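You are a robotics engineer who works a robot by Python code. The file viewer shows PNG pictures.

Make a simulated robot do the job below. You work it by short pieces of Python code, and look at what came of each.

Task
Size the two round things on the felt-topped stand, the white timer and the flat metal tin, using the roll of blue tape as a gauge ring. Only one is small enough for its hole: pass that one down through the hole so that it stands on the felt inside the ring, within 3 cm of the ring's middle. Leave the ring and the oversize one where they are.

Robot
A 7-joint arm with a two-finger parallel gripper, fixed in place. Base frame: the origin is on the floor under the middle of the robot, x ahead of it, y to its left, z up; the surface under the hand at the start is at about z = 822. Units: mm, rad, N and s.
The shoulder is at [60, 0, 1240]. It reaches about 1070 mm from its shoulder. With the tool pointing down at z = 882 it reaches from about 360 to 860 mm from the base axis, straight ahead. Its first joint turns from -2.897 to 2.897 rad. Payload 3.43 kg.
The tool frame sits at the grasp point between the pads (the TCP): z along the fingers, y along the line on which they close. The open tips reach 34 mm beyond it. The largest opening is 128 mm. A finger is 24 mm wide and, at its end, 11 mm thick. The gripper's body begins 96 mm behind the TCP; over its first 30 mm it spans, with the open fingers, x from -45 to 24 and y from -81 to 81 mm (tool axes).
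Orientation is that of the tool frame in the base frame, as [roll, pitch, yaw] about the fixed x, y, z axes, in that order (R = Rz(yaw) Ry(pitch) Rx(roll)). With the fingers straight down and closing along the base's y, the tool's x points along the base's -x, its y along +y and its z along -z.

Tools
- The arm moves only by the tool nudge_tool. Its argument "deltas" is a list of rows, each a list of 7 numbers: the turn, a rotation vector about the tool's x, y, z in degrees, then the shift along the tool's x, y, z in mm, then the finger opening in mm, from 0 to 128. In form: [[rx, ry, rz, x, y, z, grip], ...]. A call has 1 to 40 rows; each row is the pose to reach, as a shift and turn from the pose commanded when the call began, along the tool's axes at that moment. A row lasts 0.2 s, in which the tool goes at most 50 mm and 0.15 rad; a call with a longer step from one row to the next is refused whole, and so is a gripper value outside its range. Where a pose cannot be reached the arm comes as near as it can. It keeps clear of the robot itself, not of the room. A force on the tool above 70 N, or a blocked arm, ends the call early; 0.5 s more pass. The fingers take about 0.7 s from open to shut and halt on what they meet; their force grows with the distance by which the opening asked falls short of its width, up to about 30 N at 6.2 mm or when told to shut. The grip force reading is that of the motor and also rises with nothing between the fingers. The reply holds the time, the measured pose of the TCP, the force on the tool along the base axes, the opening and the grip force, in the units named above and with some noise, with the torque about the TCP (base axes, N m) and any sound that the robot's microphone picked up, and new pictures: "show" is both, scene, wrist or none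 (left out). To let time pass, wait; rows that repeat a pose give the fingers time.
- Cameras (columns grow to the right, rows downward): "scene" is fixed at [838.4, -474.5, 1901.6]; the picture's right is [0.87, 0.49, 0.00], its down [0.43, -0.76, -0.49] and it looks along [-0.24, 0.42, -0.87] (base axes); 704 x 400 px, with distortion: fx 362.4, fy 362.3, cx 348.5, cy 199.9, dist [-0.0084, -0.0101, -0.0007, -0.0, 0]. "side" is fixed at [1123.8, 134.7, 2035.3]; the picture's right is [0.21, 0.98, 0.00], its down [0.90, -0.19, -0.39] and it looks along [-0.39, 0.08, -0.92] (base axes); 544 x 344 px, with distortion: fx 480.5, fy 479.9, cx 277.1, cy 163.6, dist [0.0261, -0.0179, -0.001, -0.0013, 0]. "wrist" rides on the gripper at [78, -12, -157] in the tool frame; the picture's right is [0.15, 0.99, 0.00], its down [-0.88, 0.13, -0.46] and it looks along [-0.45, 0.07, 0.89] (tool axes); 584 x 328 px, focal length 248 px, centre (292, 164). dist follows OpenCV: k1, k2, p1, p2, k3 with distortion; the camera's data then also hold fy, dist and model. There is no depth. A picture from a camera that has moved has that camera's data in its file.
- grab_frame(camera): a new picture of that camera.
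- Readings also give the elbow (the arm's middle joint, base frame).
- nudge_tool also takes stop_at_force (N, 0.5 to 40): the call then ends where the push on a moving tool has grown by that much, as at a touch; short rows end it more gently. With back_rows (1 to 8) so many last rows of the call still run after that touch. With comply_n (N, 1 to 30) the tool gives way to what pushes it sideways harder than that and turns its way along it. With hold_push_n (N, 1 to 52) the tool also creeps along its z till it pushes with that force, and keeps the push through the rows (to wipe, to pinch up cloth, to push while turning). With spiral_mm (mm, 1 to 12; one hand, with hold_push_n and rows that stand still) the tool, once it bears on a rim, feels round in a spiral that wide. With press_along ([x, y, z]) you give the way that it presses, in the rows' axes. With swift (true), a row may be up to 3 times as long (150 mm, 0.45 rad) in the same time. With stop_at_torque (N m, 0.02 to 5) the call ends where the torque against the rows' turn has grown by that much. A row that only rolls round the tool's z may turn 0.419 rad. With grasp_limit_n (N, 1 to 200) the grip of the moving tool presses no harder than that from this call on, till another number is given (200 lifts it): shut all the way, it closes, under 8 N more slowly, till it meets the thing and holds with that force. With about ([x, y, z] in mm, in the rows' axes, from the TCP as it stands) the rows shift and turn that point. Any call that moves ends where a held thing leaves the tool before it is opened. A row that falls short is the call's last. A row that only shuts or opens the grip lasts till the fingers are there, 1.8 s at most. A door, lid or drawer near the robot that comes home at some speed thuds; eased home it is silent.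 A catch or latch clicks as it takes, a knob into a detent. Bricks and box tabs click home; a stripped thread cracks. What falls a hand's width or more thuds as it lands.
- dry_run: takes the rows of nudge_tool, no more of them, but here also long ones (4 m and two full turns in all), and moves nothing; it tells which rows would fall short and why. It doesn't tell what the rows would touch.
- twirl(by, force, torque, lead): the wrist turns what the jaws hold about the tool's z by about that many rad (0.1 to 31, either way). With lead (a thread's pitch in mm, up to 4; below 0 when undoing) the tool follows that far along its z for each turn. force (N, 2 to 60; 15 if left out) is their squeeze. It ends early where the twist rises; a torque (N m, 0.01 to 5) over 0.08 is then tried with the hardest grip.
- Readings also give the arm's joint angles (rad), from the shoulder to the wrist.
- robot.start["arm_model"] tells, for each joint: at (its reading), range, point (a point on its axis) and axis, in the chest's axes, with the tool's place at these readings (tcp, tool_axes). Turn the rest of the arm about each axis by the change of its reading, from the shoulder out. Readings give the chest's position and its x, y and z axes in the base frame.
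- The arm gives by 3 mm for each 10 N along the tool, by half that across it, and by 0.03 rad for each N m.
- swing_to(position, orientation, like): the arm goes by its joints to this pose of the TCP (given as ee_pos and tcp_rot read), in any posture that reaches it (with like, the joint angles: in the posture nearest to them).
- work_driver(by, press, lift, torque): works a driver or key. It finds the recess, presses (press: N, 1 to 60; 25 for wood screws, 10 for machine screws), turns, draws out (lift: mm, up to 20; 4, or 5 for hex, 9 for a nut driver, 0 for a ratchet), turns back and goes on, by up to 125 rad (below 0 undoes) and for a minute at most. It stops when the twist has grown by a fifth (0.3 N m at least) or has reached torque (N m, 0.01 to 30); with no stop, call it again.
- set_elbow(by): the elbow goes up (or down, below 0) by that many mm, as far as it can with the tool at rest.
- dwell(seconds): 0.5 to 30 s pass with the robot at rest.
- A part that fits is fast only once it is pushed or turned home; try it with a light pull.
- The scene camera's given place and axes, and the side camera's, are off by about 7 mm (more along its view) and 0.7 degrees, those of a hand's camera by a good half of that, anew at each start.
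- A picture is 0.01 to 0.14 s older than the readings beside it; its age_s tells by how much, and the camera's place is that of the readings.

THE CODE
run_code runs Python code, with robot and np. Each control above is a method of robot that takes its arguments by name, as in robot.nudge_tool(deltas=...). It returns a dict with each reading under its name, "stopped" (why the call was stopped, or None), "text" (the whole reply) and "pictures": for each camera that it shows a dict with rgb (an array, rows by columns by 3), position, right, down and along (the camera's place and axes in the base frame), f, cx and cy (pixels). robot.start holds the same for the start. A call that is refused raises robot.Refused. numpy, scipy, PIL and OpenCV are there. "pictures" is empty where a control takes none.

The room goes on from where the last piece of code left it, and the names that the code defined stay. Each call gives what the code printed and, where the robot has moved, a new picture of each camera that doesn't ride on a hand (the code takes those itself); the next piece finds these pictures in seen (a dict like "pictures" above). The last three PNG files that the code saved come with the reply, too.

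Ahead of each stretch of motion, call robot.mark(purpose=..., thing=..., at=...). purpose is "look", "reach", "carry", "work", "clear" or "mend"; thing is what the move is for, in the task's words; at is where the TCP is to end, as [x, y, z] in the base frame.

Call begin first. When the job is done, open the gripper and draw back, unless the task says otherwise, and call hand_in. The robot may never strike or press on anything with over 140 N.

Request:
begin()

```text
The code runs in /workdir/runs/start0.
time: 0.0
ee_pos: [574.9, 515.4, 1112.6]
tcp_rot: [-3.141, 0.0, 3.141]
contact_force: [0.1, -0.4, 0.5]
moment: [-0.01, -0.03, -0.01]
grip_width: 128.0
gripper_force: 0.0
joint angles: [-1.318, 1.778, 1.593, 1.119, -1.768, -1.641, 0.195]
elbow: [207.3, 402.5, 1329.5]
chest position: [60.1, -0.4, 1240.1]
chest axes: [[1.0, 0.0001, 0.0001], [-0.0001, 1.0, -0.0001], [-0.0001, 0.0001, 1.0]]
at 0 s; pictures: scene, side
```

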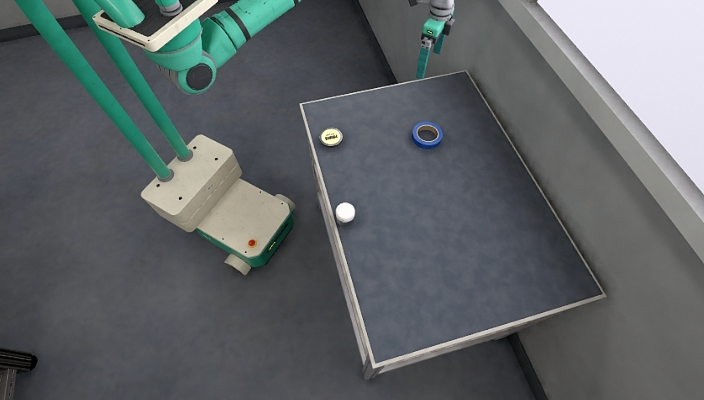

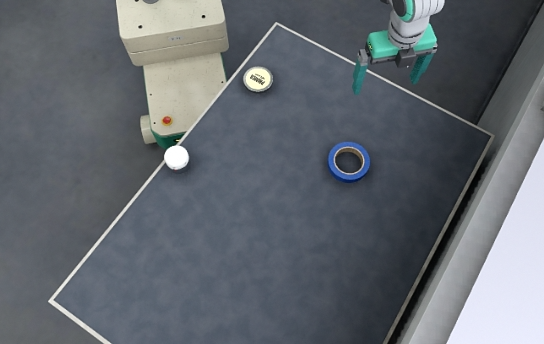

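```python
import cv2
from PIL import Image
print(robot.start.keys())
print(robot.start['arm_model'])
P={}
for c in ['scene','side','wrist']:
    r=robot.grab_frame(camera=c)
    P[c]=r['pictures'][c]
    print(c,{k:v for k,v in P[c].items() if k!='rgb'})
print(r['text'])
def crop(p,cx,cy,w,s,interp=cv2.INTER_CUBIC):
    im=p if isinstance(p,np.ndarray) else p['rgb']
    return cv2.resize(im[cy-w:cy+w,cx-w:cx+w],None,fx=s,fy=s,interpolation=interp)
a=np.hstack([crop(P['scene'],345,212,25,8),crop(P['scene'],331,137,25,8),crop(P['scene'],427,135,25,8)])
b=np.hstack([crop(P['side'],176,158,25,8),crop(P['side'],258,80,25,8),crop(P['side'],349,162,25,8)])
Image.fromarray(np.vstack([a,b])).save('c.png')
Image.fromarray(cv2.resize(P['wrist']['rgb'],None,fx=2,fy=2,interpolation=cv2.INTER_CUBIC)).save('w.png')
```

```text
dict_keys(['stopped', 'text', 'time', 'ee_pos', 'tcp_rot', 'contact_force', 'moment', 'grip_width', 'gripper_force', 'joint angles', 'elbow', 'chest position', 'chest axes', 'pictures', 'arm_model'])
{'at': [-1.31755, 1.77832, 1.59366, 1.11788, -1.76767, -1.64096, 0.19495], 'range': [[-2.86234, 2.86234], [-1.46608, 2.16421], [-2.56563, 2.56563], [0.03491, 2.56563], [-2.86234, 2.86234], [-2.00713, 2.00713], [-3.00197, 3.00197]], 'point': [[0.1, -0.2, 100.2], [0.1, -0.1, 0.2], [32.1, 123.4, 27.0], [145.9, 401.6, 88.9], [258.4, 464.3, 105.4], [514.8, 515.0, 123.8], [514.8, 515.0, 53.8]], 'axis': [[-0.0001, 0.0001, -1.0], [0.9681, -0.2505, -0.0001], [0.2451, 0.9473, 0.2062], [0.0294, 0.2053, -0.9783], [0.9786, 0.1934, 0.07], [0.1939, -0.981, -0.0001], [-0.0002, 0.0001, -1.0]], 'slides': [False, False, False, False, False, False, False], 'tcp': [514.8, 515.0, -127.2], 'tool_axes': [[-1.0, -0.0001, 0.0002], [-0.0001, 1.0, 0.0001], [-0.0002, 0.0001, -1.0]]}
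scene {'position': array([ 838.4, -474.5, 1901.6]), 'right': array([0.8689, 0.4949, 0.    ]), 'down': array([ 0.4321, -0.7587, -0.4875]), 'along': array([-0.2413,  0.4236, -0.8731]), 'f': 362.4, 'cx': 348.5, 'cy': 199.9, 'fy': 362.3, 'dist': array([-0.0084, -0.0101, -0.0007, -0.    ,  0.    ]), 'model': 'radial', 'age_s': 0.037}
side {'position': array([1123.8,  134.7, 2035.3]), 'right': array([0.2079, 0.9781, 0.    ]), 'down': array([ 0.899 , -0.1911, -0.3941]), 'along': array([-0.3854,  0.0819, -0.9191]), 'f': 480.5, 'cx': 277.1, 'cy': 163.6, 'fy': 479.9, 'dist': array([ 0.0261, -0.0179, -0.001 , -0.0013,  0.    ]), 'model': 'radial', 'age_s': 0.035}
wrist {'position': array([ 496.4,  505.4, 1270. ]), 'right': array([-0.1481,  0.989 , -0.    ]), 'down': array([0.8801, 0.1318, 0.4561]), 'along': array([ 0.4511,  0.0674, -0.8899]), 'f': 248.2, 'cx': 292.0, 'cy': 164.0, 'age_s': 0.039}
taken
at 0 s; pictures: c.png, w.png
```

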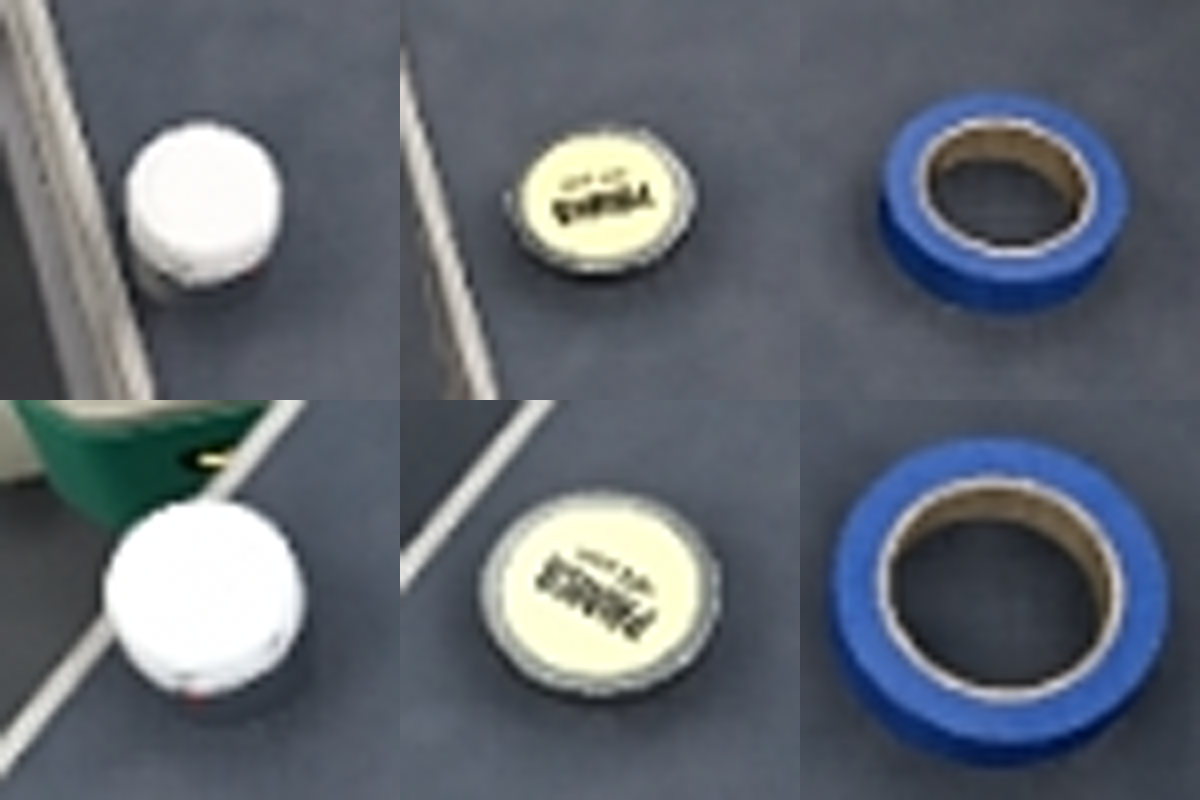

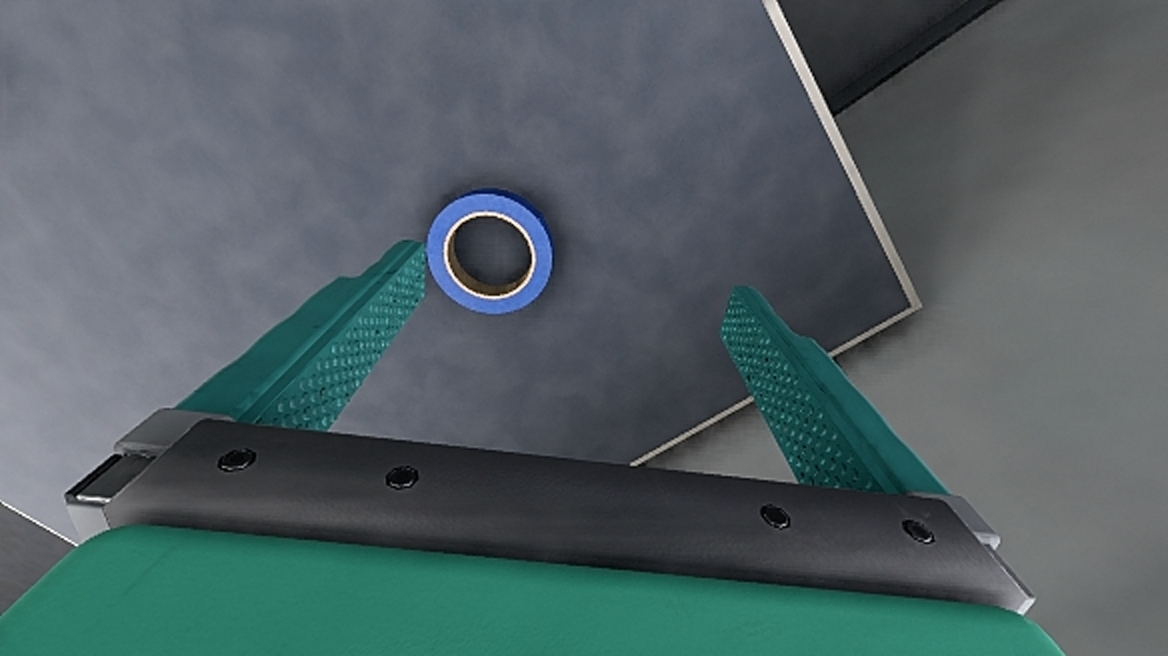

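```python
from scipy.spatial.transform import Rotation as Rot
from scipy.optimize import least_squares
def avg(c,n=8):
    ims=[]
    for i in range(n):
        p=robot.grab_frame(camera=c)['pictures'][c]; ims.append(p['rgb'].astype(float))
    p=dict(p); p['rgbf']=np.mean(ims,0); p['rgb']=np.clip(p['rgbf']+.5,0,255).astype(np.uint8); return p
for c in P: P[c]=avg(c)
def KK(p): return np.array([[p['f'],0,p['cx']],[0,p.get('fy',p['f']),p['cy']],[0,0,1.]])
def RR(p): return np.array([p['right'],p['down'],p['along']])
def proj(p,X):
    X=np.atleast_2d(X).astype(float); Xc=(X-p['position'])@RR(p).T
    return cv2.projectPoints(Xc,np.zeros(3),np.zeros(3),KK(p),np.array(p.get('dist',np.zeros(5)),float))[0][:,0]
def ray(p,uv):
    uv=np.atleast_2d(uv).astype(float)
    n=cv2.undistortPoints(uv[:,None],KK(p),np.array(p.get('dist',np.zeros(5)),float))[:,0]
    d=np.c_[n,np.ones(len(n))]@RR(p); return d/np.linalg.norm(d,axis=1)[:,None]
def onz(p,uv,z):
    d=ray(p,uv); return p['position']+d*((z-p['position'][2])/d[:,2])[:,None]
def tri(obs):
    A=np.zeros((3,3));b=np.zeros(3)
    for p,uv in obs:
        d=ray(p,uv)[0];M=np.eye(3)-np.outer(d,d);A+=M;b+=M@p['position']
    X=np.linalg.solve(A,b); return X,[np.round(proj(p,X)[0]-uv,1) for p,uv in obs]
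def uc(cx,cy,x,y,w=25,s=8): return np.array([cx-w+(x+.5)/s-.5,cy-w+(y+.5)/s-.5])
print('timer',tri([(P['scene'],uc(345,212,203,190)),(P['side'],uc(176,158,203,185))]))
print('tin',tri([(P['scene'],uc(331,137,203,195)),(P['side'],uc(258,80,200,190))]))
print('ring',tri([(P['scene'],uc(427,135,206,186)),(P['side'],uc(349,162,201,190))]))
print('ring',tri([(P['scene'],uc(427,135,206,186)),(P['side'],uc(349,162,201,190)),(P['wrist'],np.array([244.5,127.3]))]))
print('corner',tri([(P['scene'],np.array([467,71])),(P['side'],np.array([494,136])),(P['wrist'],np.array([460,153.5]))]))
print('corner',tri([(P['scene'],np.array([300,104])),(P['side'],np.array([276.5,22.5]))]))
print('corner',tri([(P['scene'],np.array([373,367])),(P['side'],np.array([48.5,301]))]))
for n,c,pts,z in [('timer',(176,158),[(105,195),(304,195)],880),('tin',(258,80),[(79,190),(321,195)],842),('hole',(349,162),[(90,185),(314,195)],850),('out',(349,162),[(33,185),(369,195)],850)]:
    X=onz(P['side'],[uc(*c,*q) for q in pts],z); print(n,X.mean(0),np.linalg.norm(X[0]-X[1]))
a=np.hstack([crop(P['scene'],345,212,20,12),crop(P['side'],176,158,20,12),crop(P['wrist'],245,126,40,6)])
Image.fromarray(a).save('c.png')
Image.fromarray(cv2.resize(P['scene']['rgb'],None,fx=2,fy=2,interpolation=cv2.INTER_CUBIC)).save('s1.png')
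Image.fromarray(cv2.resize(P['side']['rgb'],None,fx=2.5,fy=2.5,interpolation=cv2.INTER_CUBIC)).save('s2.png')
```

```text
timer (array([564.41601612, -17.84783258, 882.39326787]), [array([-0.2, -0.3]), array([-0.1,  0.5])])
tin (array([354.90084222, 240.04339624, 850.27177092]), [array([-0.5, -0.7]), array([-0.1,  1.1])])
ring (array([658.78104933, 430.36531196, 848.6436599 ]), [array([-0.3, -0.4]), array([-0.1,  0.7])])
ring (array([655.14202651, 438.2806196 , 836.30619774]), [array([-1. , -0.1]), array([1.7, 0.8]), array([-1.7,  0. ])])
corner (array([657.74003126, 869.7035729 , 806.95313259]), [array([-1.3, -1.2]), array([2.1, 1. ]), array([-4.1,  0.2])])
corner (array([147.03902395, 340.26929936, 819.57980749]), [array([-0.6, -0.9]), array([-0.1,  1.5])])
corner (array([ 856.75658467, -371.73594795,  831.25453897]), [array([0.3, 0.4]), array([ 0.2, -0.5])])
timer [565.63232211 -17.78147342 880.        ] 65.13177015532811
tin [347.23816266 241.47829464 842.        ] 88.34993032549973
hole [657.50522302 431.09823944 850.        ] 75.19883759220795
out [657.43248057 430.74893219 850.        ] 112.82831807954415
at 0 s; pictures: c.png, s1.png, s2.png
```

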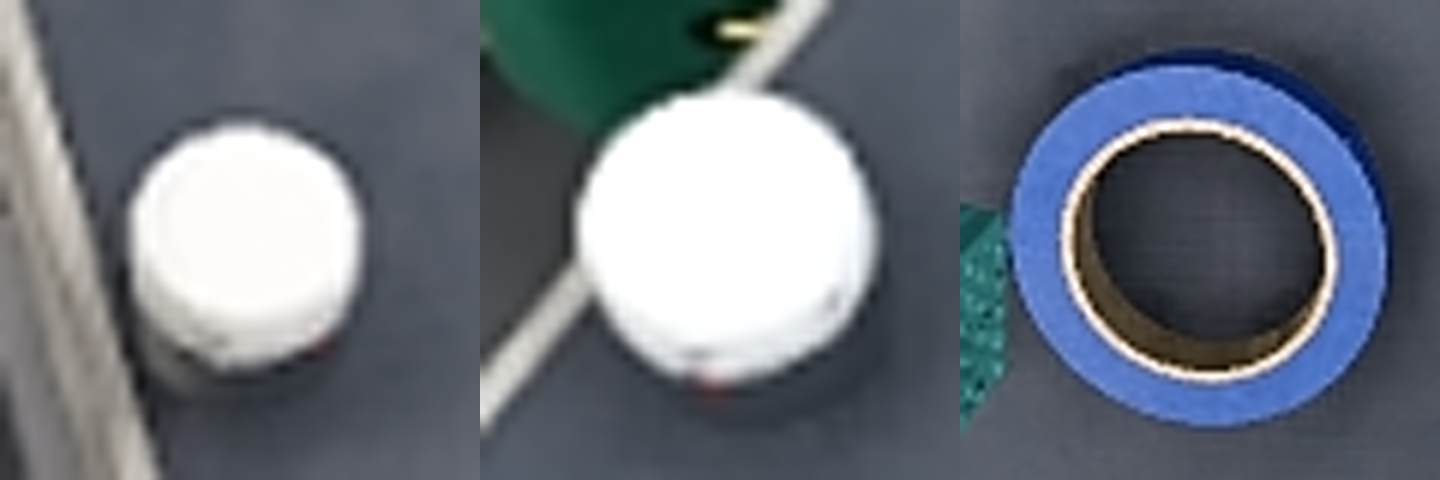

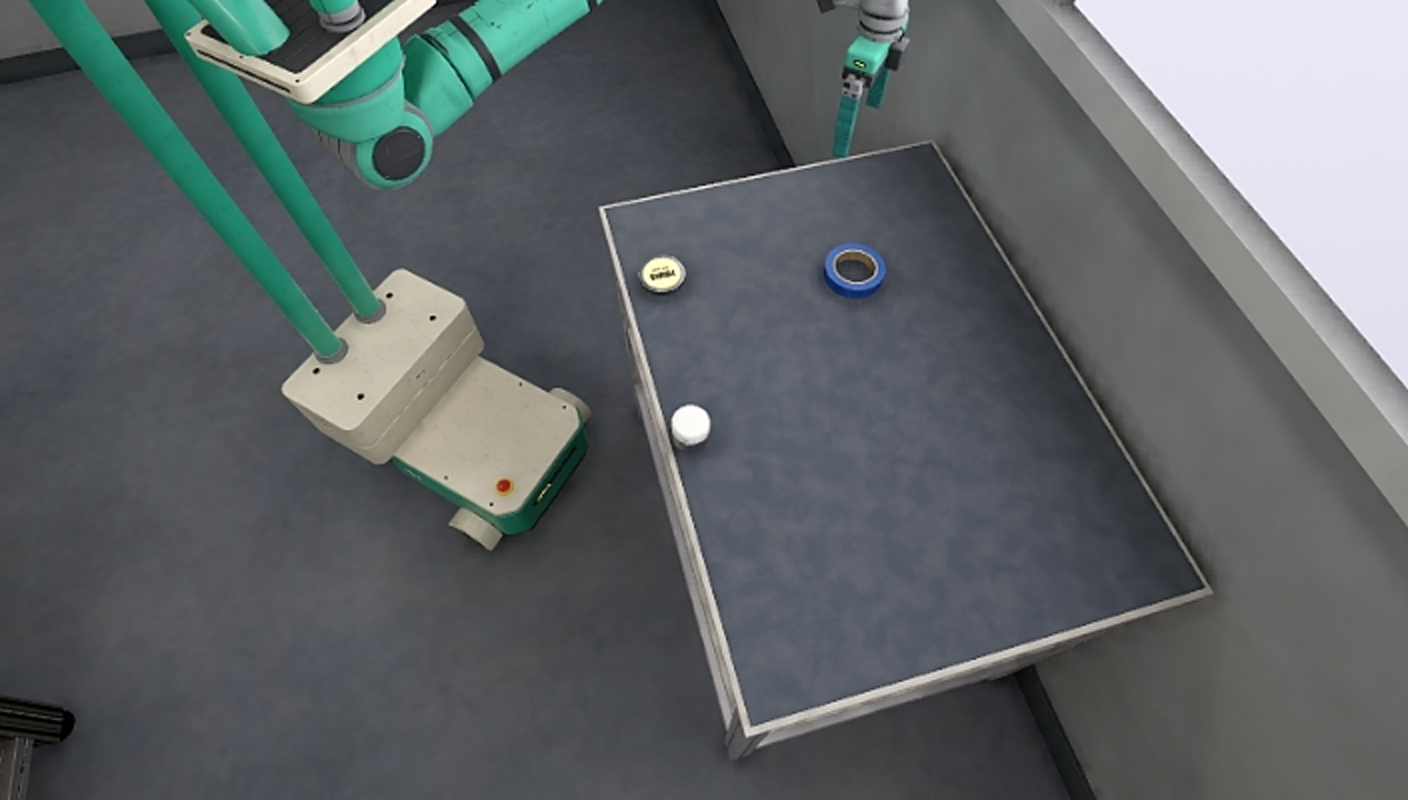

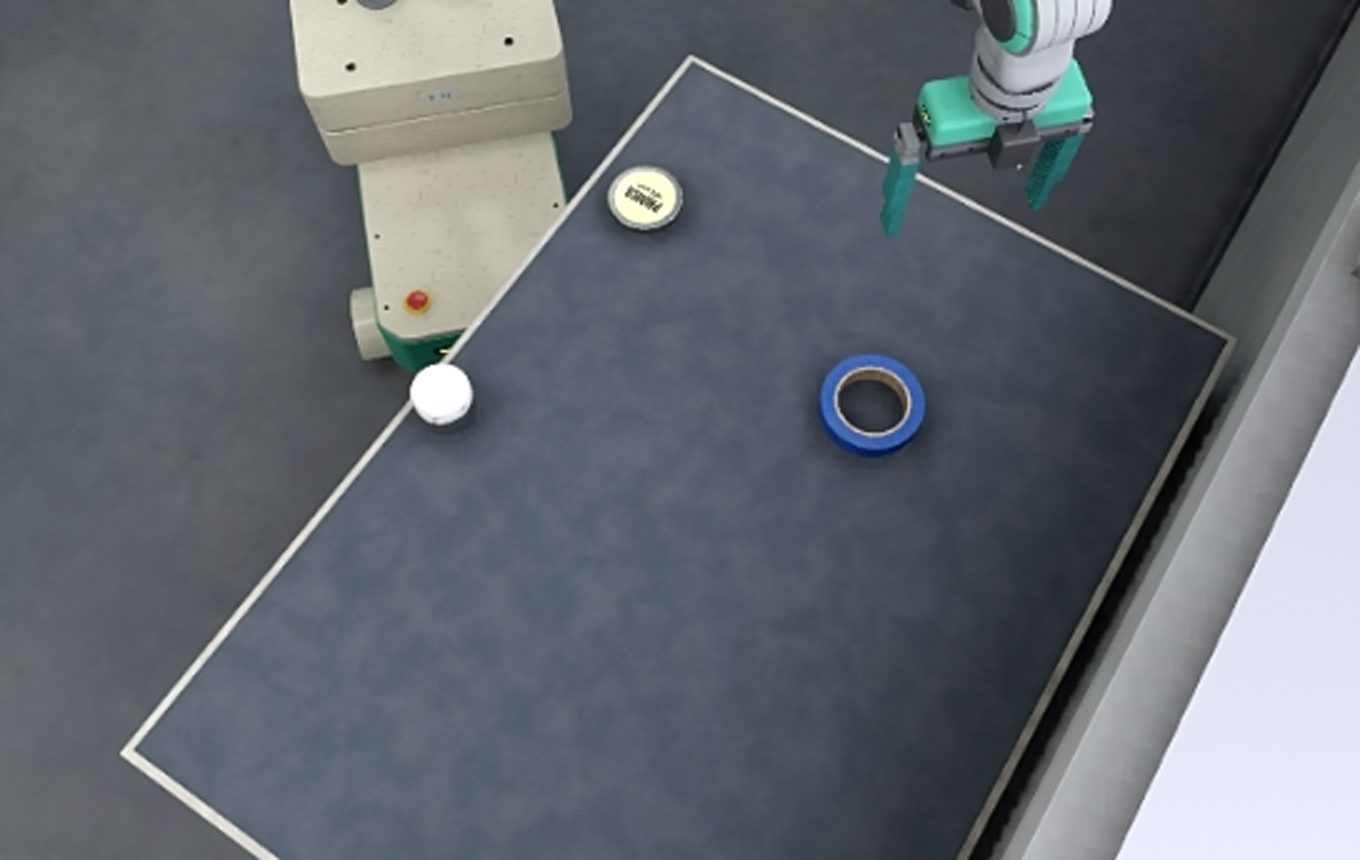

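```python
R0=np.diag([-1.,1,-1])
cmd=np.array([574.9,515.2,1112.7]); grip=128.
def mj(t): return 10*t**3-15*t**4+6*t**5
def ss(t): return 0.5-0.5*np.cos(np.pi*t)
def rows_to(target,g,n=None,vmax=45):
    d=np.array(target,float)-cmd
    if n is None: n=max(2,int(np.ceil(np.linalg.norm(d)*np.pi/2/vmax)))
    return [[0,0,0,*map(float,R0.T@(d*ss((i+1)/n))),float(grip+(g-grip)*min(1,(i+1)/n))] for i in range(n)]
T1=[563,-16,965]
rows=rows_to(T1,100)
print(len(rows)); print(robot.dry_run(deltas=rows)['text'])
rr=[[0,0,0,*map(float,R0.T@(np.array(t)-cmd)),100] for t in [T1,[563,-16,890],[563,-16,960],[657,435,960],[657,435,890],[657,435,1020]]]
print(robot.dry_run(deltas=rr)['text'])
```

```text
20
every row is in reach
every row is in reach
at 0 s; pictures: scene, side
```

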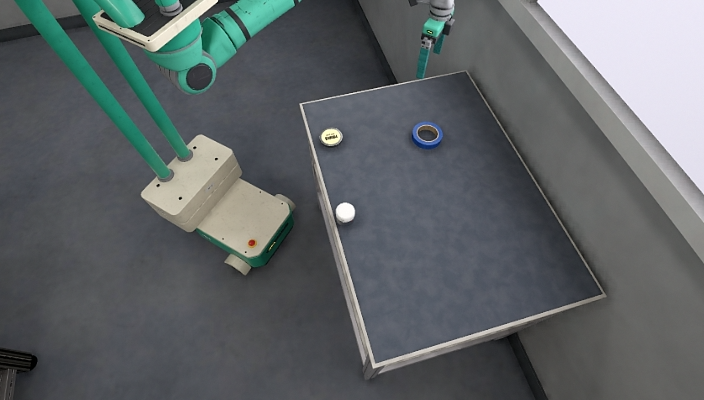

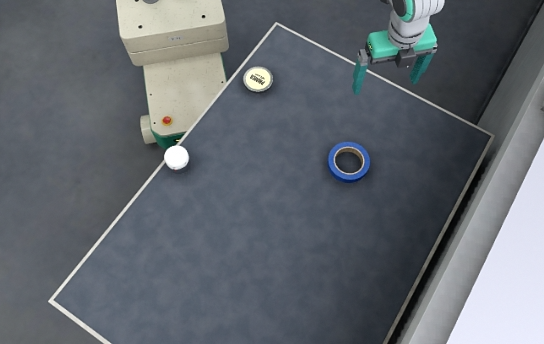

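```python
def go(target,g,n=None,vmax=45,**kw):
    global cmd,grip
    r=robot.nudge_tool(deltas=rows_to(target,g,n,vmax),**kw)
    if r['stopped'] is None: cmd=np.array(target,float)
    else: cmd=np.array(r['ee_pos'],float)
    grip=g
    print(r['text']); return r
robot.mark(purpose='reach',thing='white timer',at=[563,-16,892])
r1=go(T1,100)
Q={c:avg(c) for c in P}
print({k:v for k,v in Q['wrist'].items() if 'rgb' not in k})
Image.fromarray(cv2.resize(Q['wrist']['rgb'],None,fx=2.5,fy=2.5,interpolation=cv2.INTER_CUBIC)).save('w.png')
```

```text
time: 4.5
ee_pos: [561.4, -16.5, 963.0]
tcp_rot: [3.139, -0.001, 3.136]
contact_force: [-0.2, -0.3, 0.5]
moment: [-0.03, -0.03, 0.01]
grip_width: 99.6
gripper_force: 0.1
joint angles: [-0.885, 1.677, 1.716, 2.032, -1.604, -1.398, -1.133]
elbow: [365.3, 309.6, 1280.4]
joints allow a turn about the tool's z of: [4.014, -1.92]
chest position: [60.1, -0.4, 1240.1]
chest axes: [[1.0, 0.0001, 0.0001], [-0.0001, 1.0, -0.0001], [-0.0001, 0.0001, 1.0]]
{'position': array([ 485.1,  -27.4, 1119.8]), 'right': array([-0.1427,  0.9898,  0.0022]), 'down': array([0.8812, 0.126 , 0.4558]), 'along': array([ 0.4509,  0.067 , -0.89  ]), 'f': 248.2, 'cx': 292.0, 'cy': 164.0, 'age_s': 0.047}
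at 5 s; pictures: scene, side, w.png
```

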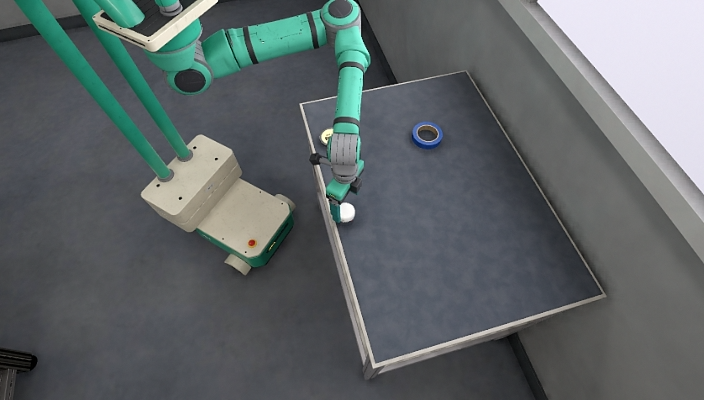

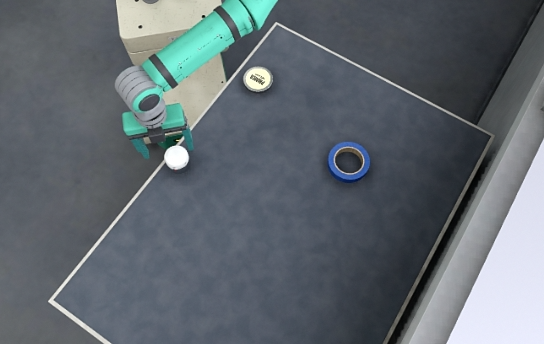

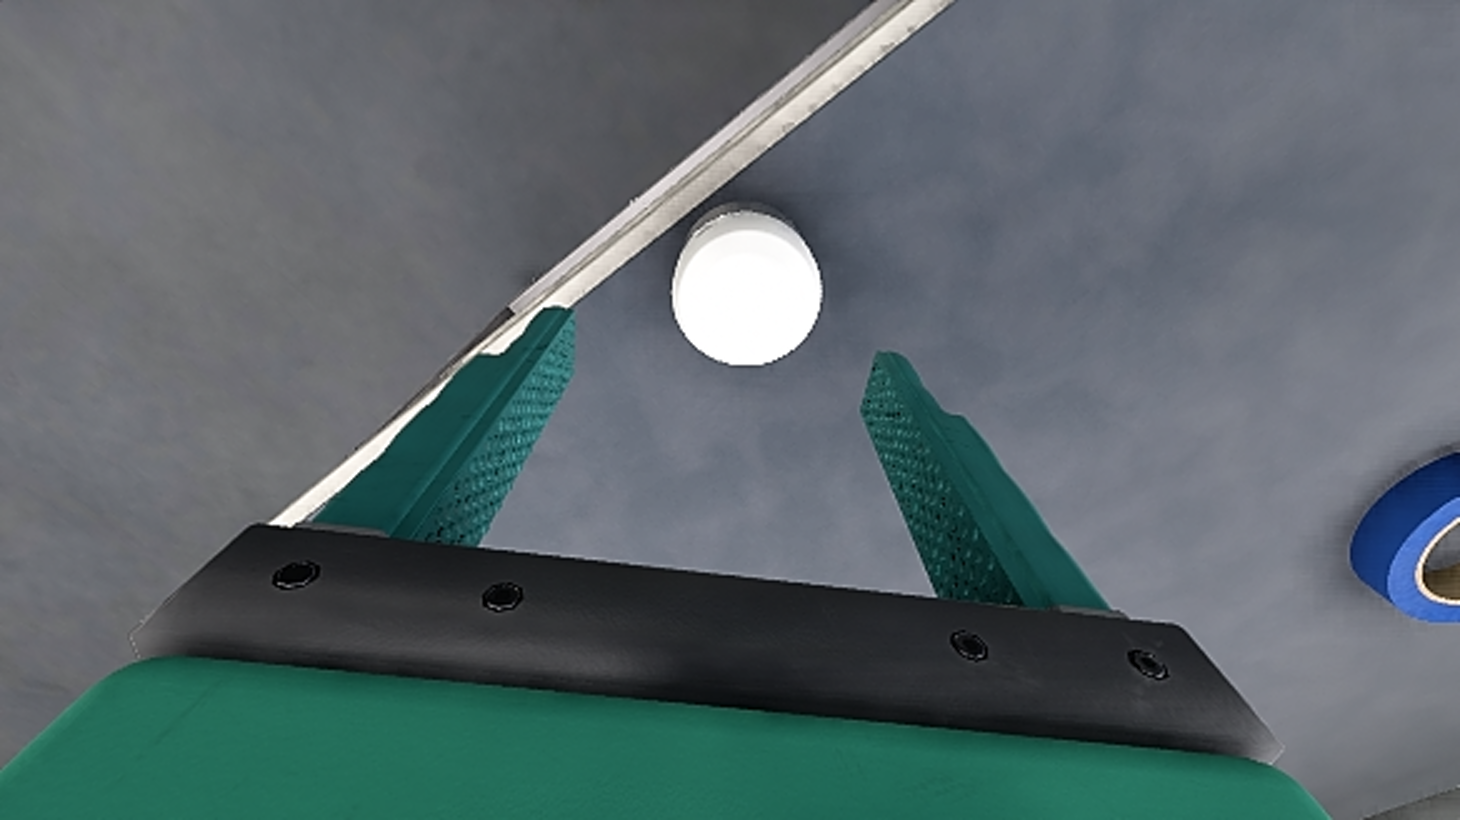

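```python
def Rt(r): return Rot.from_euler('xyz',r['tcp_rot']).as_matrix()
def zoom(p,x0,y0,x1,y1,s,curves=(),gam=1):
    im=(255*(p['rgbf'][y0:y1,x0:x1]/255)**gam).astype(np.uint8)
    im=cv2.resize(im,None,fx=s,fy=s,interpolation=cv2.INTER_CUBIC)
    for X,col in curves:
        for u in proj(p,X):
            cv2.circle(im,(int(round((u[0]-x0+.5)*s-.5)),int(round((u[1]-y0+.5)*s-.5))),2,col,-1)
    return im
def circ(x,y,z,r,n=48):
    a=np.linspace(0,2*np.pi,n,endpoint=False); return np.c_[x+r*np.cos(a),y+r*np.sin(a),np.full(n,z)]
def tips(r):
    w=r['grip_width']/2
    L=np.array([[x,s*(w+t),34] for x in(-12,0,12) for s in(-1,1) for t in (0,11)])
    return np.array(r['ee_pos'])+L@Rt(r).T
Image.fromarray(zoom(Q['wrist'],190,60,400,190,7,[(tips(r1),(255,0,0))])).save('w.png')
Image.fromarray(np.hstack([zoom(Q['wrist'],258,72,340,154,9,gam=3),zoom(Q['wrist'],258,72,340,154,9,gam=.7)])).save('w2.png')
Image.fromarray(np.hstack([zoom(Q['side'],115,100,205,190,8,[(tips(r1),(255,0,0))]),zoom(Q['scene'],300,150,390,240,8,[(tips(r1),(255,0,0))])])).save('s.png')
```

```text
at 5 s; pictures: w.png, w2.png, s.png
```

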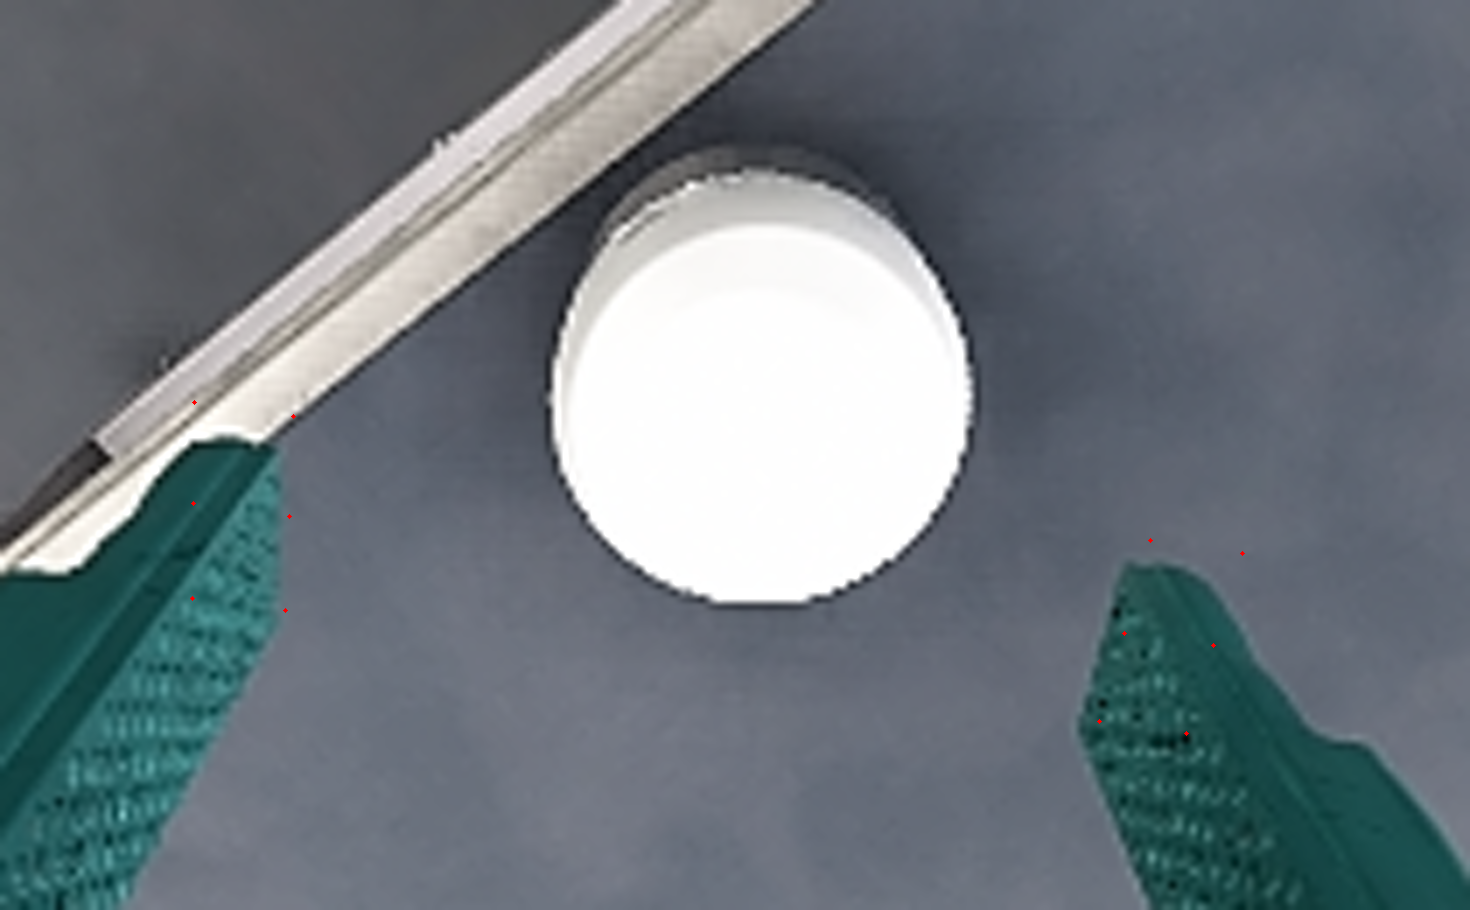

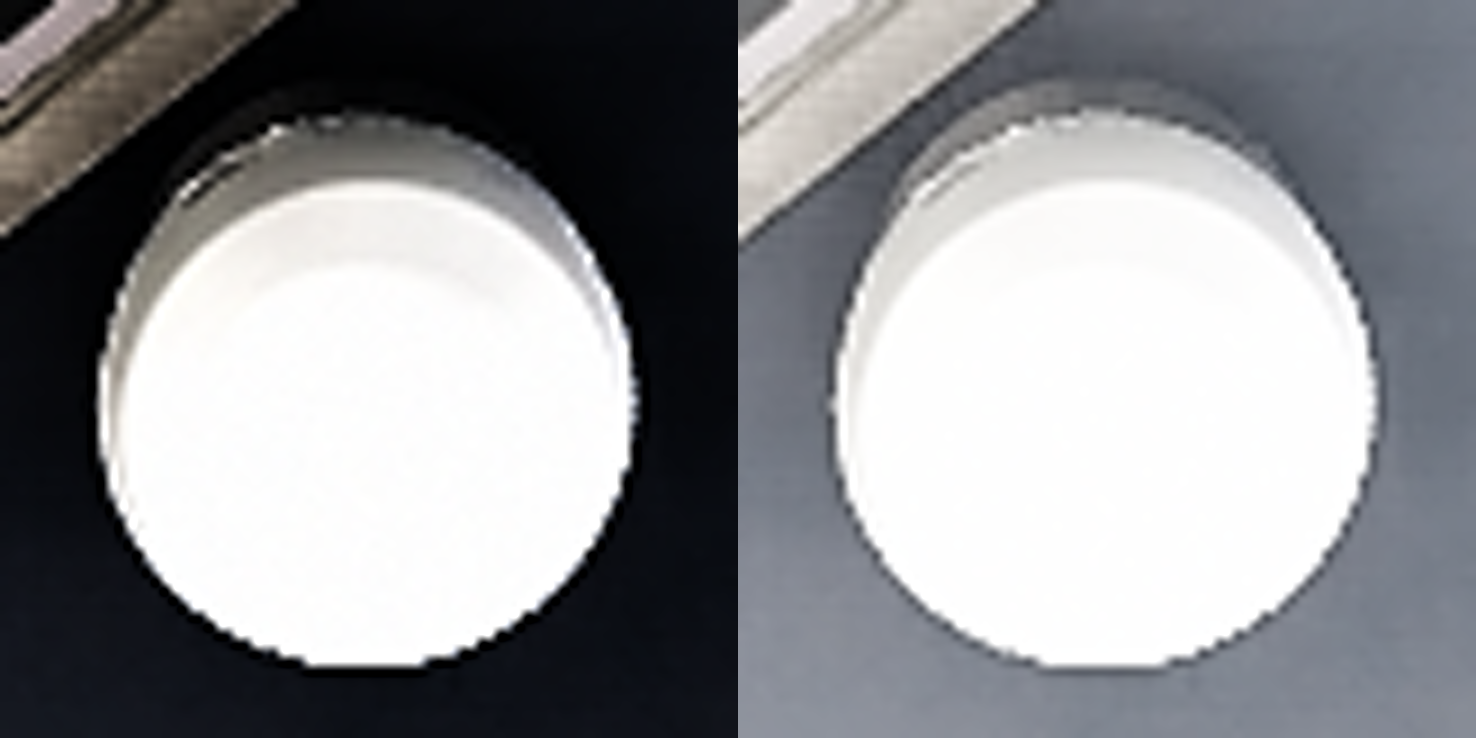

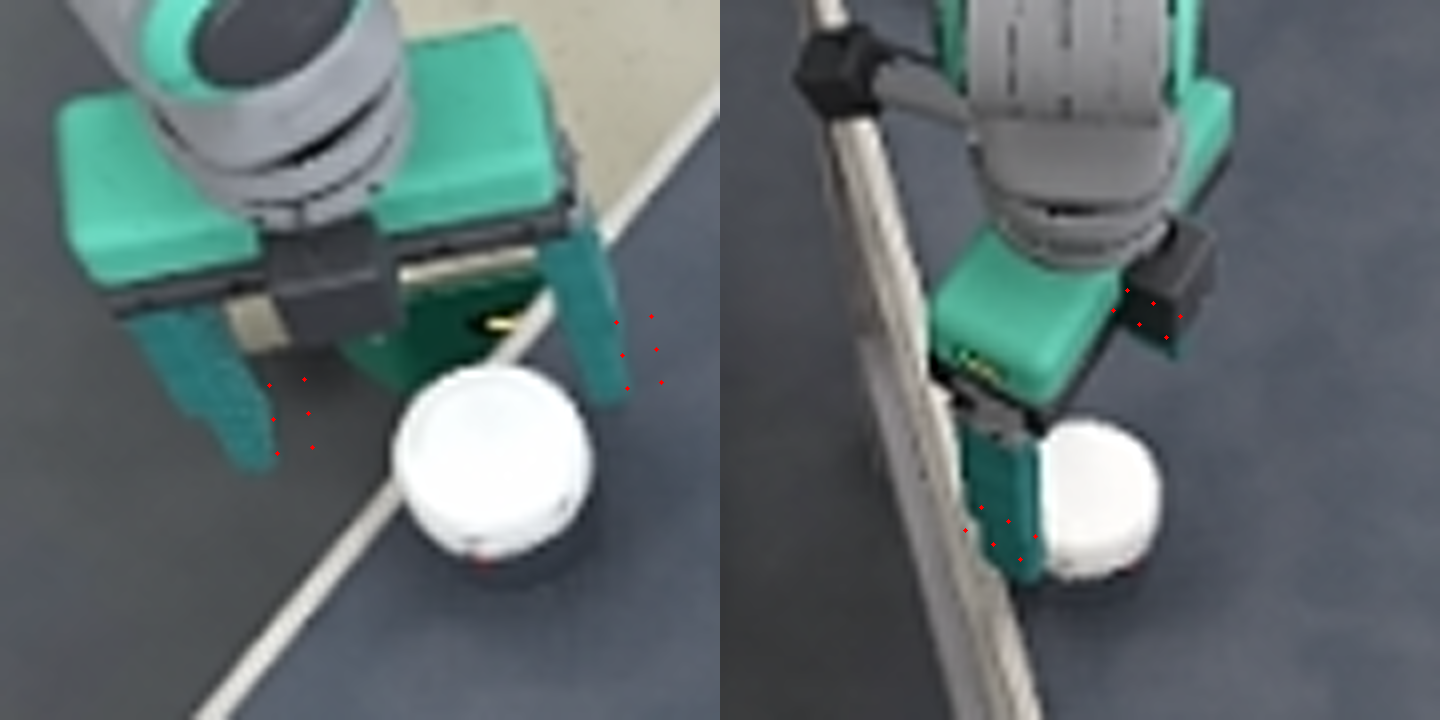

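```python
r0=robot.start
Image.fromarray(np.hstack([zoom(P['side'],345,20,435,110,8,[(tips(r0),(255,0,0))]),zoom(P['scene'],390,10,480,100,8,[(tips(r0),(255,0,0))])])).save('s.png')
Image.fromarray(np.hstack([zoom(P['wrist'],205,86,285,166,9),zoom(Q['wrist'],504,175,584,255,9)])).save('w.png')
Image.fromarray(np.hstack([zoom(Q['side'],319,132,379,192,12,gam=.7),zoom(Q['scene'],397,105,457,165,12,gam=.7)])).save('w2.png')
```

```text
at 5 s; pictures: s.png, w.png, w2.png
```

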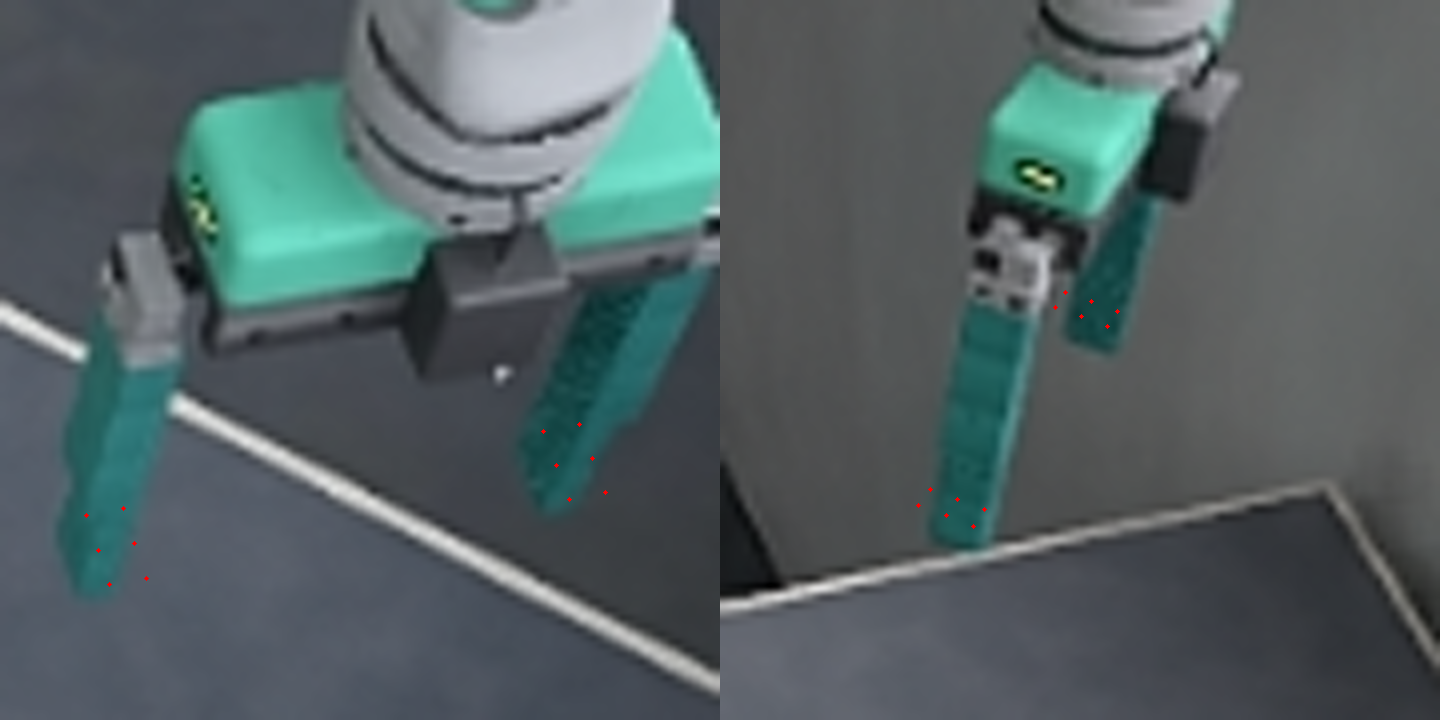

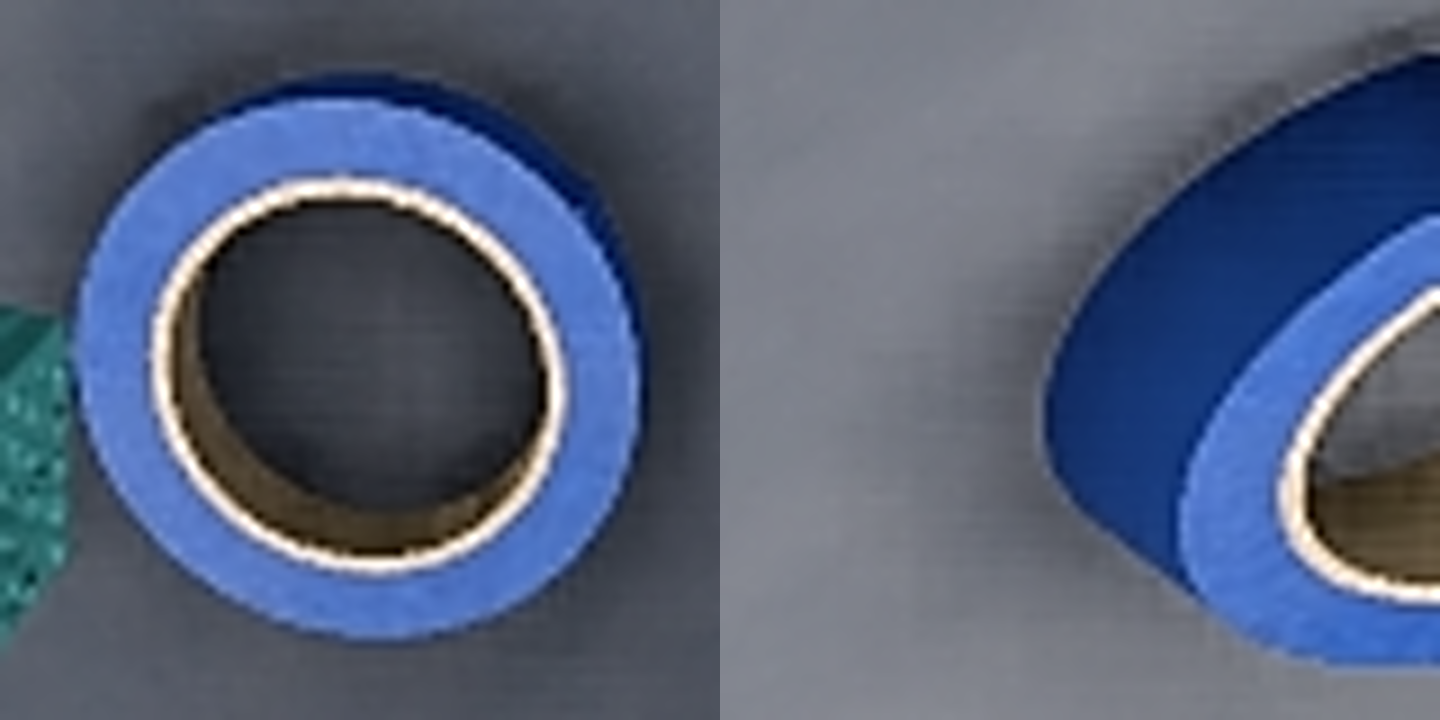

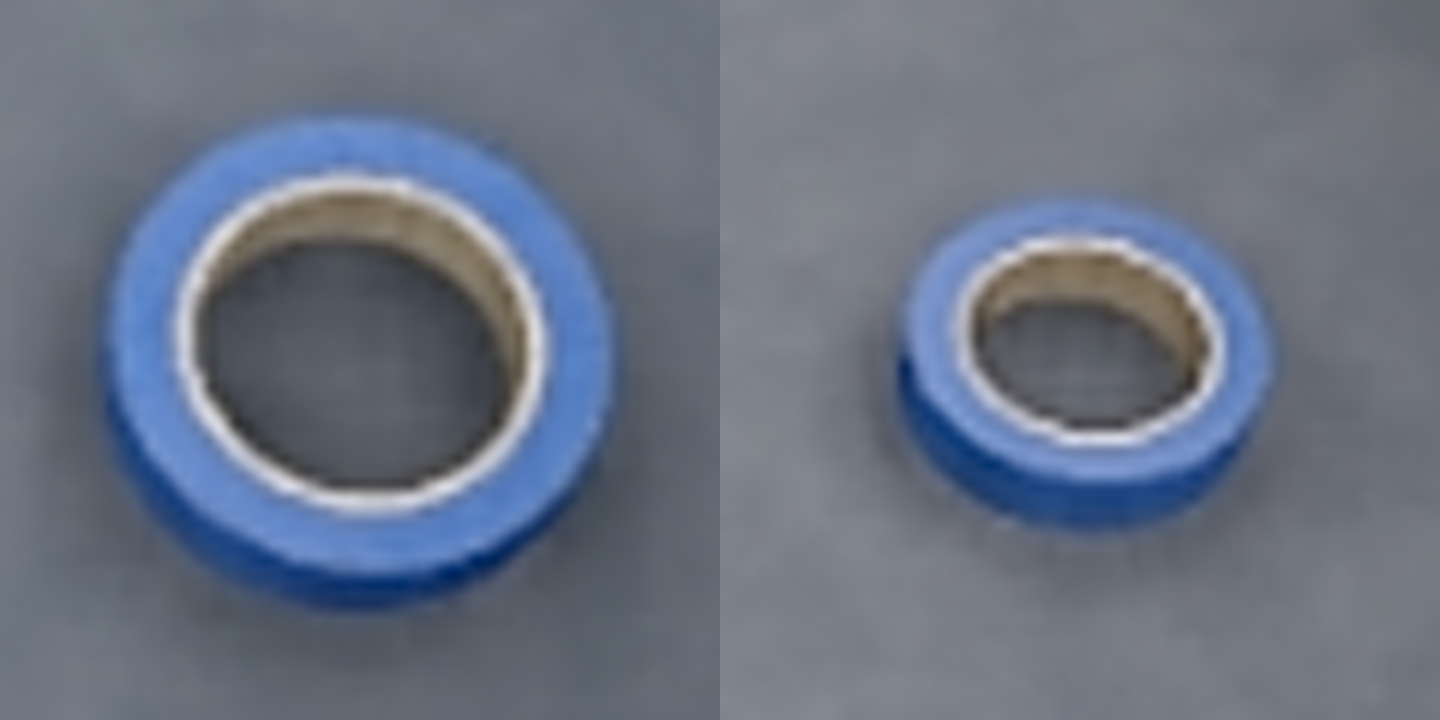

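```python
def Z(x0,y0,s,pts,ox=0): return np.array([[x0+(x-ox+.5)/s-.5,y0+(y+.5)/s-.5] for x,y in pts])
def corr(p,e):
    q=dict(p); R=RR(p); q['position']=p['position']+e[:3]@R
    R2=Rot.from_rotvec(np.radians(e[3:])).as_matrix()@R
    q['right'],q['down'],q['along']=R2; return q
V={'w0':(P['wrist'],'wrist'),'w1':(Q['wrist'],'wrist'),'sd':(P['side'],'side'),'sc':(P['scene'],'scene')}
def tl(r,x,s,t): return np.array(r['ee_pos'])+Rt(r)@np.array([x,s*(r['grip_width']/2+t),34])
known=[('w1',tl(r1,0,-1,0),Z(190,60,7,[(279.5,534)])[0],.6),('w1',tl(r1,0,1,0),Z(190,60,7,[(1101,647)])[0],.6),
 ('sd',tl(r1,-12,-1,5.5),Z(115,100,8,[(257,471)])[0],.7),('sd',tl(r1,-12,1,5.5),Z(115,100,8,[(610,406)])[0],.7),
 ('sd',tl(r0,-12,-1,5.5),Z(345,20,8,[(95,601)])[0],.7),('sd',tl(r0,-12,1,5.5),Z(345,20,8,[(555,516)])[0],.7),
 ('sc',tl(r0,0,-1,11),Z(390,10,8,[(955,546)],720)[0],.7),('sc',tl(r0,0,1,0),Z(390,10,8,[(1090,349)],720)[0],.7),
 ('sc',tl(r1,-12,-1,11),Z(300,150,8,[(1030,588)],720)[0],1)]
C=[('w0','core',Z(205,86,9,[(345,187),(162,360),(375,565),(557,390),(215,232),(500,255),(505,515),(222,497)])),
('w0','top',Z(205,86,9,[(340,98),(77,350),(380,639),(639,390),(160,170),(560,185),(560,565),(155,550)])),
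('w0','bot',Z(205,86,9,[(370,72),(480,97),(560,155)])),
('w0','ibot',Z(205,86,9,[(200,330),(250,445),(330,500),(400,510)])),
('w1','core',Z(504,175,9,[(1293,495),(1430,298),(1420,594),(1340,390),(1330,562)],720)),
('w1','top',Z(504,175,9,[(1180,520),(1430,216),(1340,664),(1250,355),(1230,628)],720)),
('w1','bot',Z(504,175,9,[(1044,415),(1430,55),(1120,255),(1270,132)],720)),
('sd','core',Z(319,132,12,[(355,183),(186,335),(370,503),(537,350),(240,225),(487,235),(487,457),(237,452)])),
('sd','top',Z(319,132,12,[(355,116),(110,335),(365,574),(613,350)])),
('sd','bot',Z(319,132,12,[(355,609),(220,572)])),
('sd','ibot',Z(319,132,12,[(350,238),(440,268)])),
('sc','core',Z(397,105,12,[(1080,243),(962,330),(1100,438),(1217,350)],720)),
('sc','top',Z(397,105,12,[(1080,200),(906,330),(1100,482),(1271,350)],720)),
('sc','bot',Z(397,105,12,[(1090,533),(980,502)],720)),
('sc','ibot',Z(397,105,12,[(1070,302),(1140,320)],720)),
('w1','ttop',Z(258,72,9,[(370,180),(122,430),(365,670),(200,255),(540,250),(190,595),(545,600)])),
('w1','tmid',Z(258,72,9,[(370,112),(470,136),(550,202),(260,140)])),
('w1','tbot',Z(258,72,9,[(1100,76),(1200,100),(990,102)],738)),
('sd','ttop',Z(156,138,12,[(725,91),(620,135),(830,133)],480)),
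('sd','tmid',Z(156,138,12,[(730,381),(830,335),(635,345)],480)),
('sd','tbot',Z(156,138,12,[(760,425),(850,390)],480)),
('sc','ttop',Z(325,192,12,[(245,126),(245,318),(160,160),(330,160)])),
('sc','tmid',Z(325,192,12,[(245,366),(165,335),(325,332)])),
('sc','tbot',Z(325,192,12,[(240,407),(170,382)])),
]
M=[[('sc',[467.3,70.5]),('sd',[494,136]),('w0',[460,153.5])],[('sc',[299,103.5]),('sd',[276,22])],[('sc',[373,367.5]),('sd',[48,301])]]
names=['rx','ry','rz','rc','ro','zt','tx','ty','tz','tr','tzm','trm']
x0=np.r_[np.zeros(18),657,435,850,39,56,822,565,-15,882,30,848,31.5,657,869,147,340,856,-371,822]
def circles(v):
    rx,ry,rz,rc,ro,zt,tx,ty,tz,tr,tzm,trm=v
    return dict(core=(rx,ry,rz,rc),top=(rx,ry,rz,ro),bot=(rx,ry,zt,ro),ibot=(rx,ry,zt,rc-1.5),ttop=(tx,ty,tz,tr),tmid=(tx,ty,tzm,trm),tbot=(tx,ty,zt,trm))
def cdist(p,c,uv):
    U=proj(p,circ(*c,n=180)); out=[]
    for u in uv:
        i=np.argmin(((U-u)**2).sum(1)); t=U[(i+1)%180]-U[i-1]; t/=np.linalg.norm(t); d=u-U[i]
        out.append(t[0]*d[1]-t[1]*d[0])
    return np.array(out)
def cams(x):
    E={'wrist':x[:6],'side':x[6:12],'scene':x[12:18]}
    return {k:corr(p,E[c]) for k,(p,c) in V.items()}
def res(x):
    cm=cams(x); cs=circles(x[18:30])
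    o=[x[:6]/[2.5,2.5,2.5,.3,.3,.3],x[6:12]/[5,5,8,.5,.5,.5],x[12:18]/[5,5,8,.5,.5,.5],[(x[23]-822)/4,(x[36]-x[23])/3]]
    for k,X,u,s in known: o.append((proj(cm[k],X)[0]-u)/s)
    for k,c,uv in C: o.append(cdist(cm[k],cs[c],uv)/.5)
    for i,m in enumerate(M):
        for k,u in m: o.append((proj(cm[k],[x[30+2*i],x[31+2*i],x[36]])[0]-u)/.8)
    return np.concatenate(o)
S=least_squares(res,x0,loss='soft_l1',diff_step=None,x_scale=1.0)
sd=np.sqrt(np.diag(np.linalg.inv(S.jac.T@S.jac)))
print(np.round(S.x[:18].reshape(3,6),2)); print({n:(round(a,1),round(b,1)) for n,a,b in zip(names,S.x[18:],sd[18:])},S.x[30:]); print(np.round(res(S.x),1))
cm=cams(S.x); cs=circles(S.x[18:30])
cv=[(circ(*cs[k]),c) for k,c in [('ttop',(255,0,0)),('tmid',(0,200,0)),('tbot',(0,150,255))]]
Image.fromarray(np.hstack([zoom(cm['w1'],258,72,338,152,6,cv),zoom(cm['sd'],156,138,196,178,12,cv),zoom(cm['sc'],325,192,365,232,12,cv)])).save('s.png')
```

```text
[[ 0.81 -1.56 -4.46 -0.01 -0.31 -0.08]
 [ 0.23 -1.52  0.76 -0.19 -0.48  0.09]
 [-0.85 -1.89 -4.32 -0.39  0.16  0.09]]
{'rx': (np.float64(650.2), np.float64(0.8)), 'ry': (np.float64(445.2), np.float64(0.8)), 'rz': (np.float64(844.4), np.float64(1.2)), 'rc': (np.float64(39.4), np.float64(0.2)), 'ro': (np.float64(56.4), np.float64(0.3)), 'zt': (np.float64(819.8), np.float64(1.2)), 'tx': (np.float64(554.2), np.float64(0.8)), 'ty': (np.float64(-7.7), np.float64(0.5)), 'tz': (np.float64(880.4), np.float64(2.2)), 'tr': (np.float64(27.9), np.float64(0.4)), 'tzm': (np.float64(849.6), np.float64(2.4)), 'trm': (np.float64(29.8), np.float64(0.6))} [ 651.27679179  877.18984096  130.09294505  353.92313168  850.70146328
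 -365.99603385  816.2676092 ]
[ 0.3 -0.6 -1.8 -0.  -1.  -0.3  0.  -0.3  0.1 -0.4 -1.   0.2 -0.2 -0.4
 -0.5 -0.8  0.3  0.2 -0.5 -1.2  0.4  0.1 -0.4  0.1  0.2 -1.  -0.  -0.9
 -0.1 -0.1 -0.4  0.1 -0.1 -0.  -0.2 -0.2  0.1 -0.7 -0.1  0.   0.5  0.
  0.5 -0.1  0.3 -0.2 -0.2 -0.3  0.5 -0.6 -1.8  1.4 -1.2  2.  -0.2  0.3
 -0.3 -0.5 -0.7 -0.2 -0.3  0.1  0.9  0.6 -0.6 -0.5 -0.2 -0.1 -0.   1.4
  0.2  0.4 -0.1  0.1 -0.6  0.2  0.2  0.   0.1 -0.3  0.6 -0.5  0.5  0.2
  0.3  0.1  0.2 -0.7 -0.3 -0.4 -0.1  0.2  0.3 -0.2  0.1  0.5  0.5 -0.2
  0.   0.1 -0.  -0.5 -0.1  0.6 -0.   0.4 -0.6 -1.1  0.1  0.3  0.6  0.4
 -0.4 -0.1 -0.   0.2  0.4 -0.8 -0.6  1.   0.1 -0.9  0.3 -1.  -0.6 -0.4
  1.7  0.1  0.4  0.  -0.1 -0.2 -1.  -0.4 -1.1 -0.5  0.3 -0.5 -0.4  0.6
  0.6 -0.3 -0.4 -0.2  0.   0.2  0.1 -0.1]
at 5 s; pictures: s.png
```

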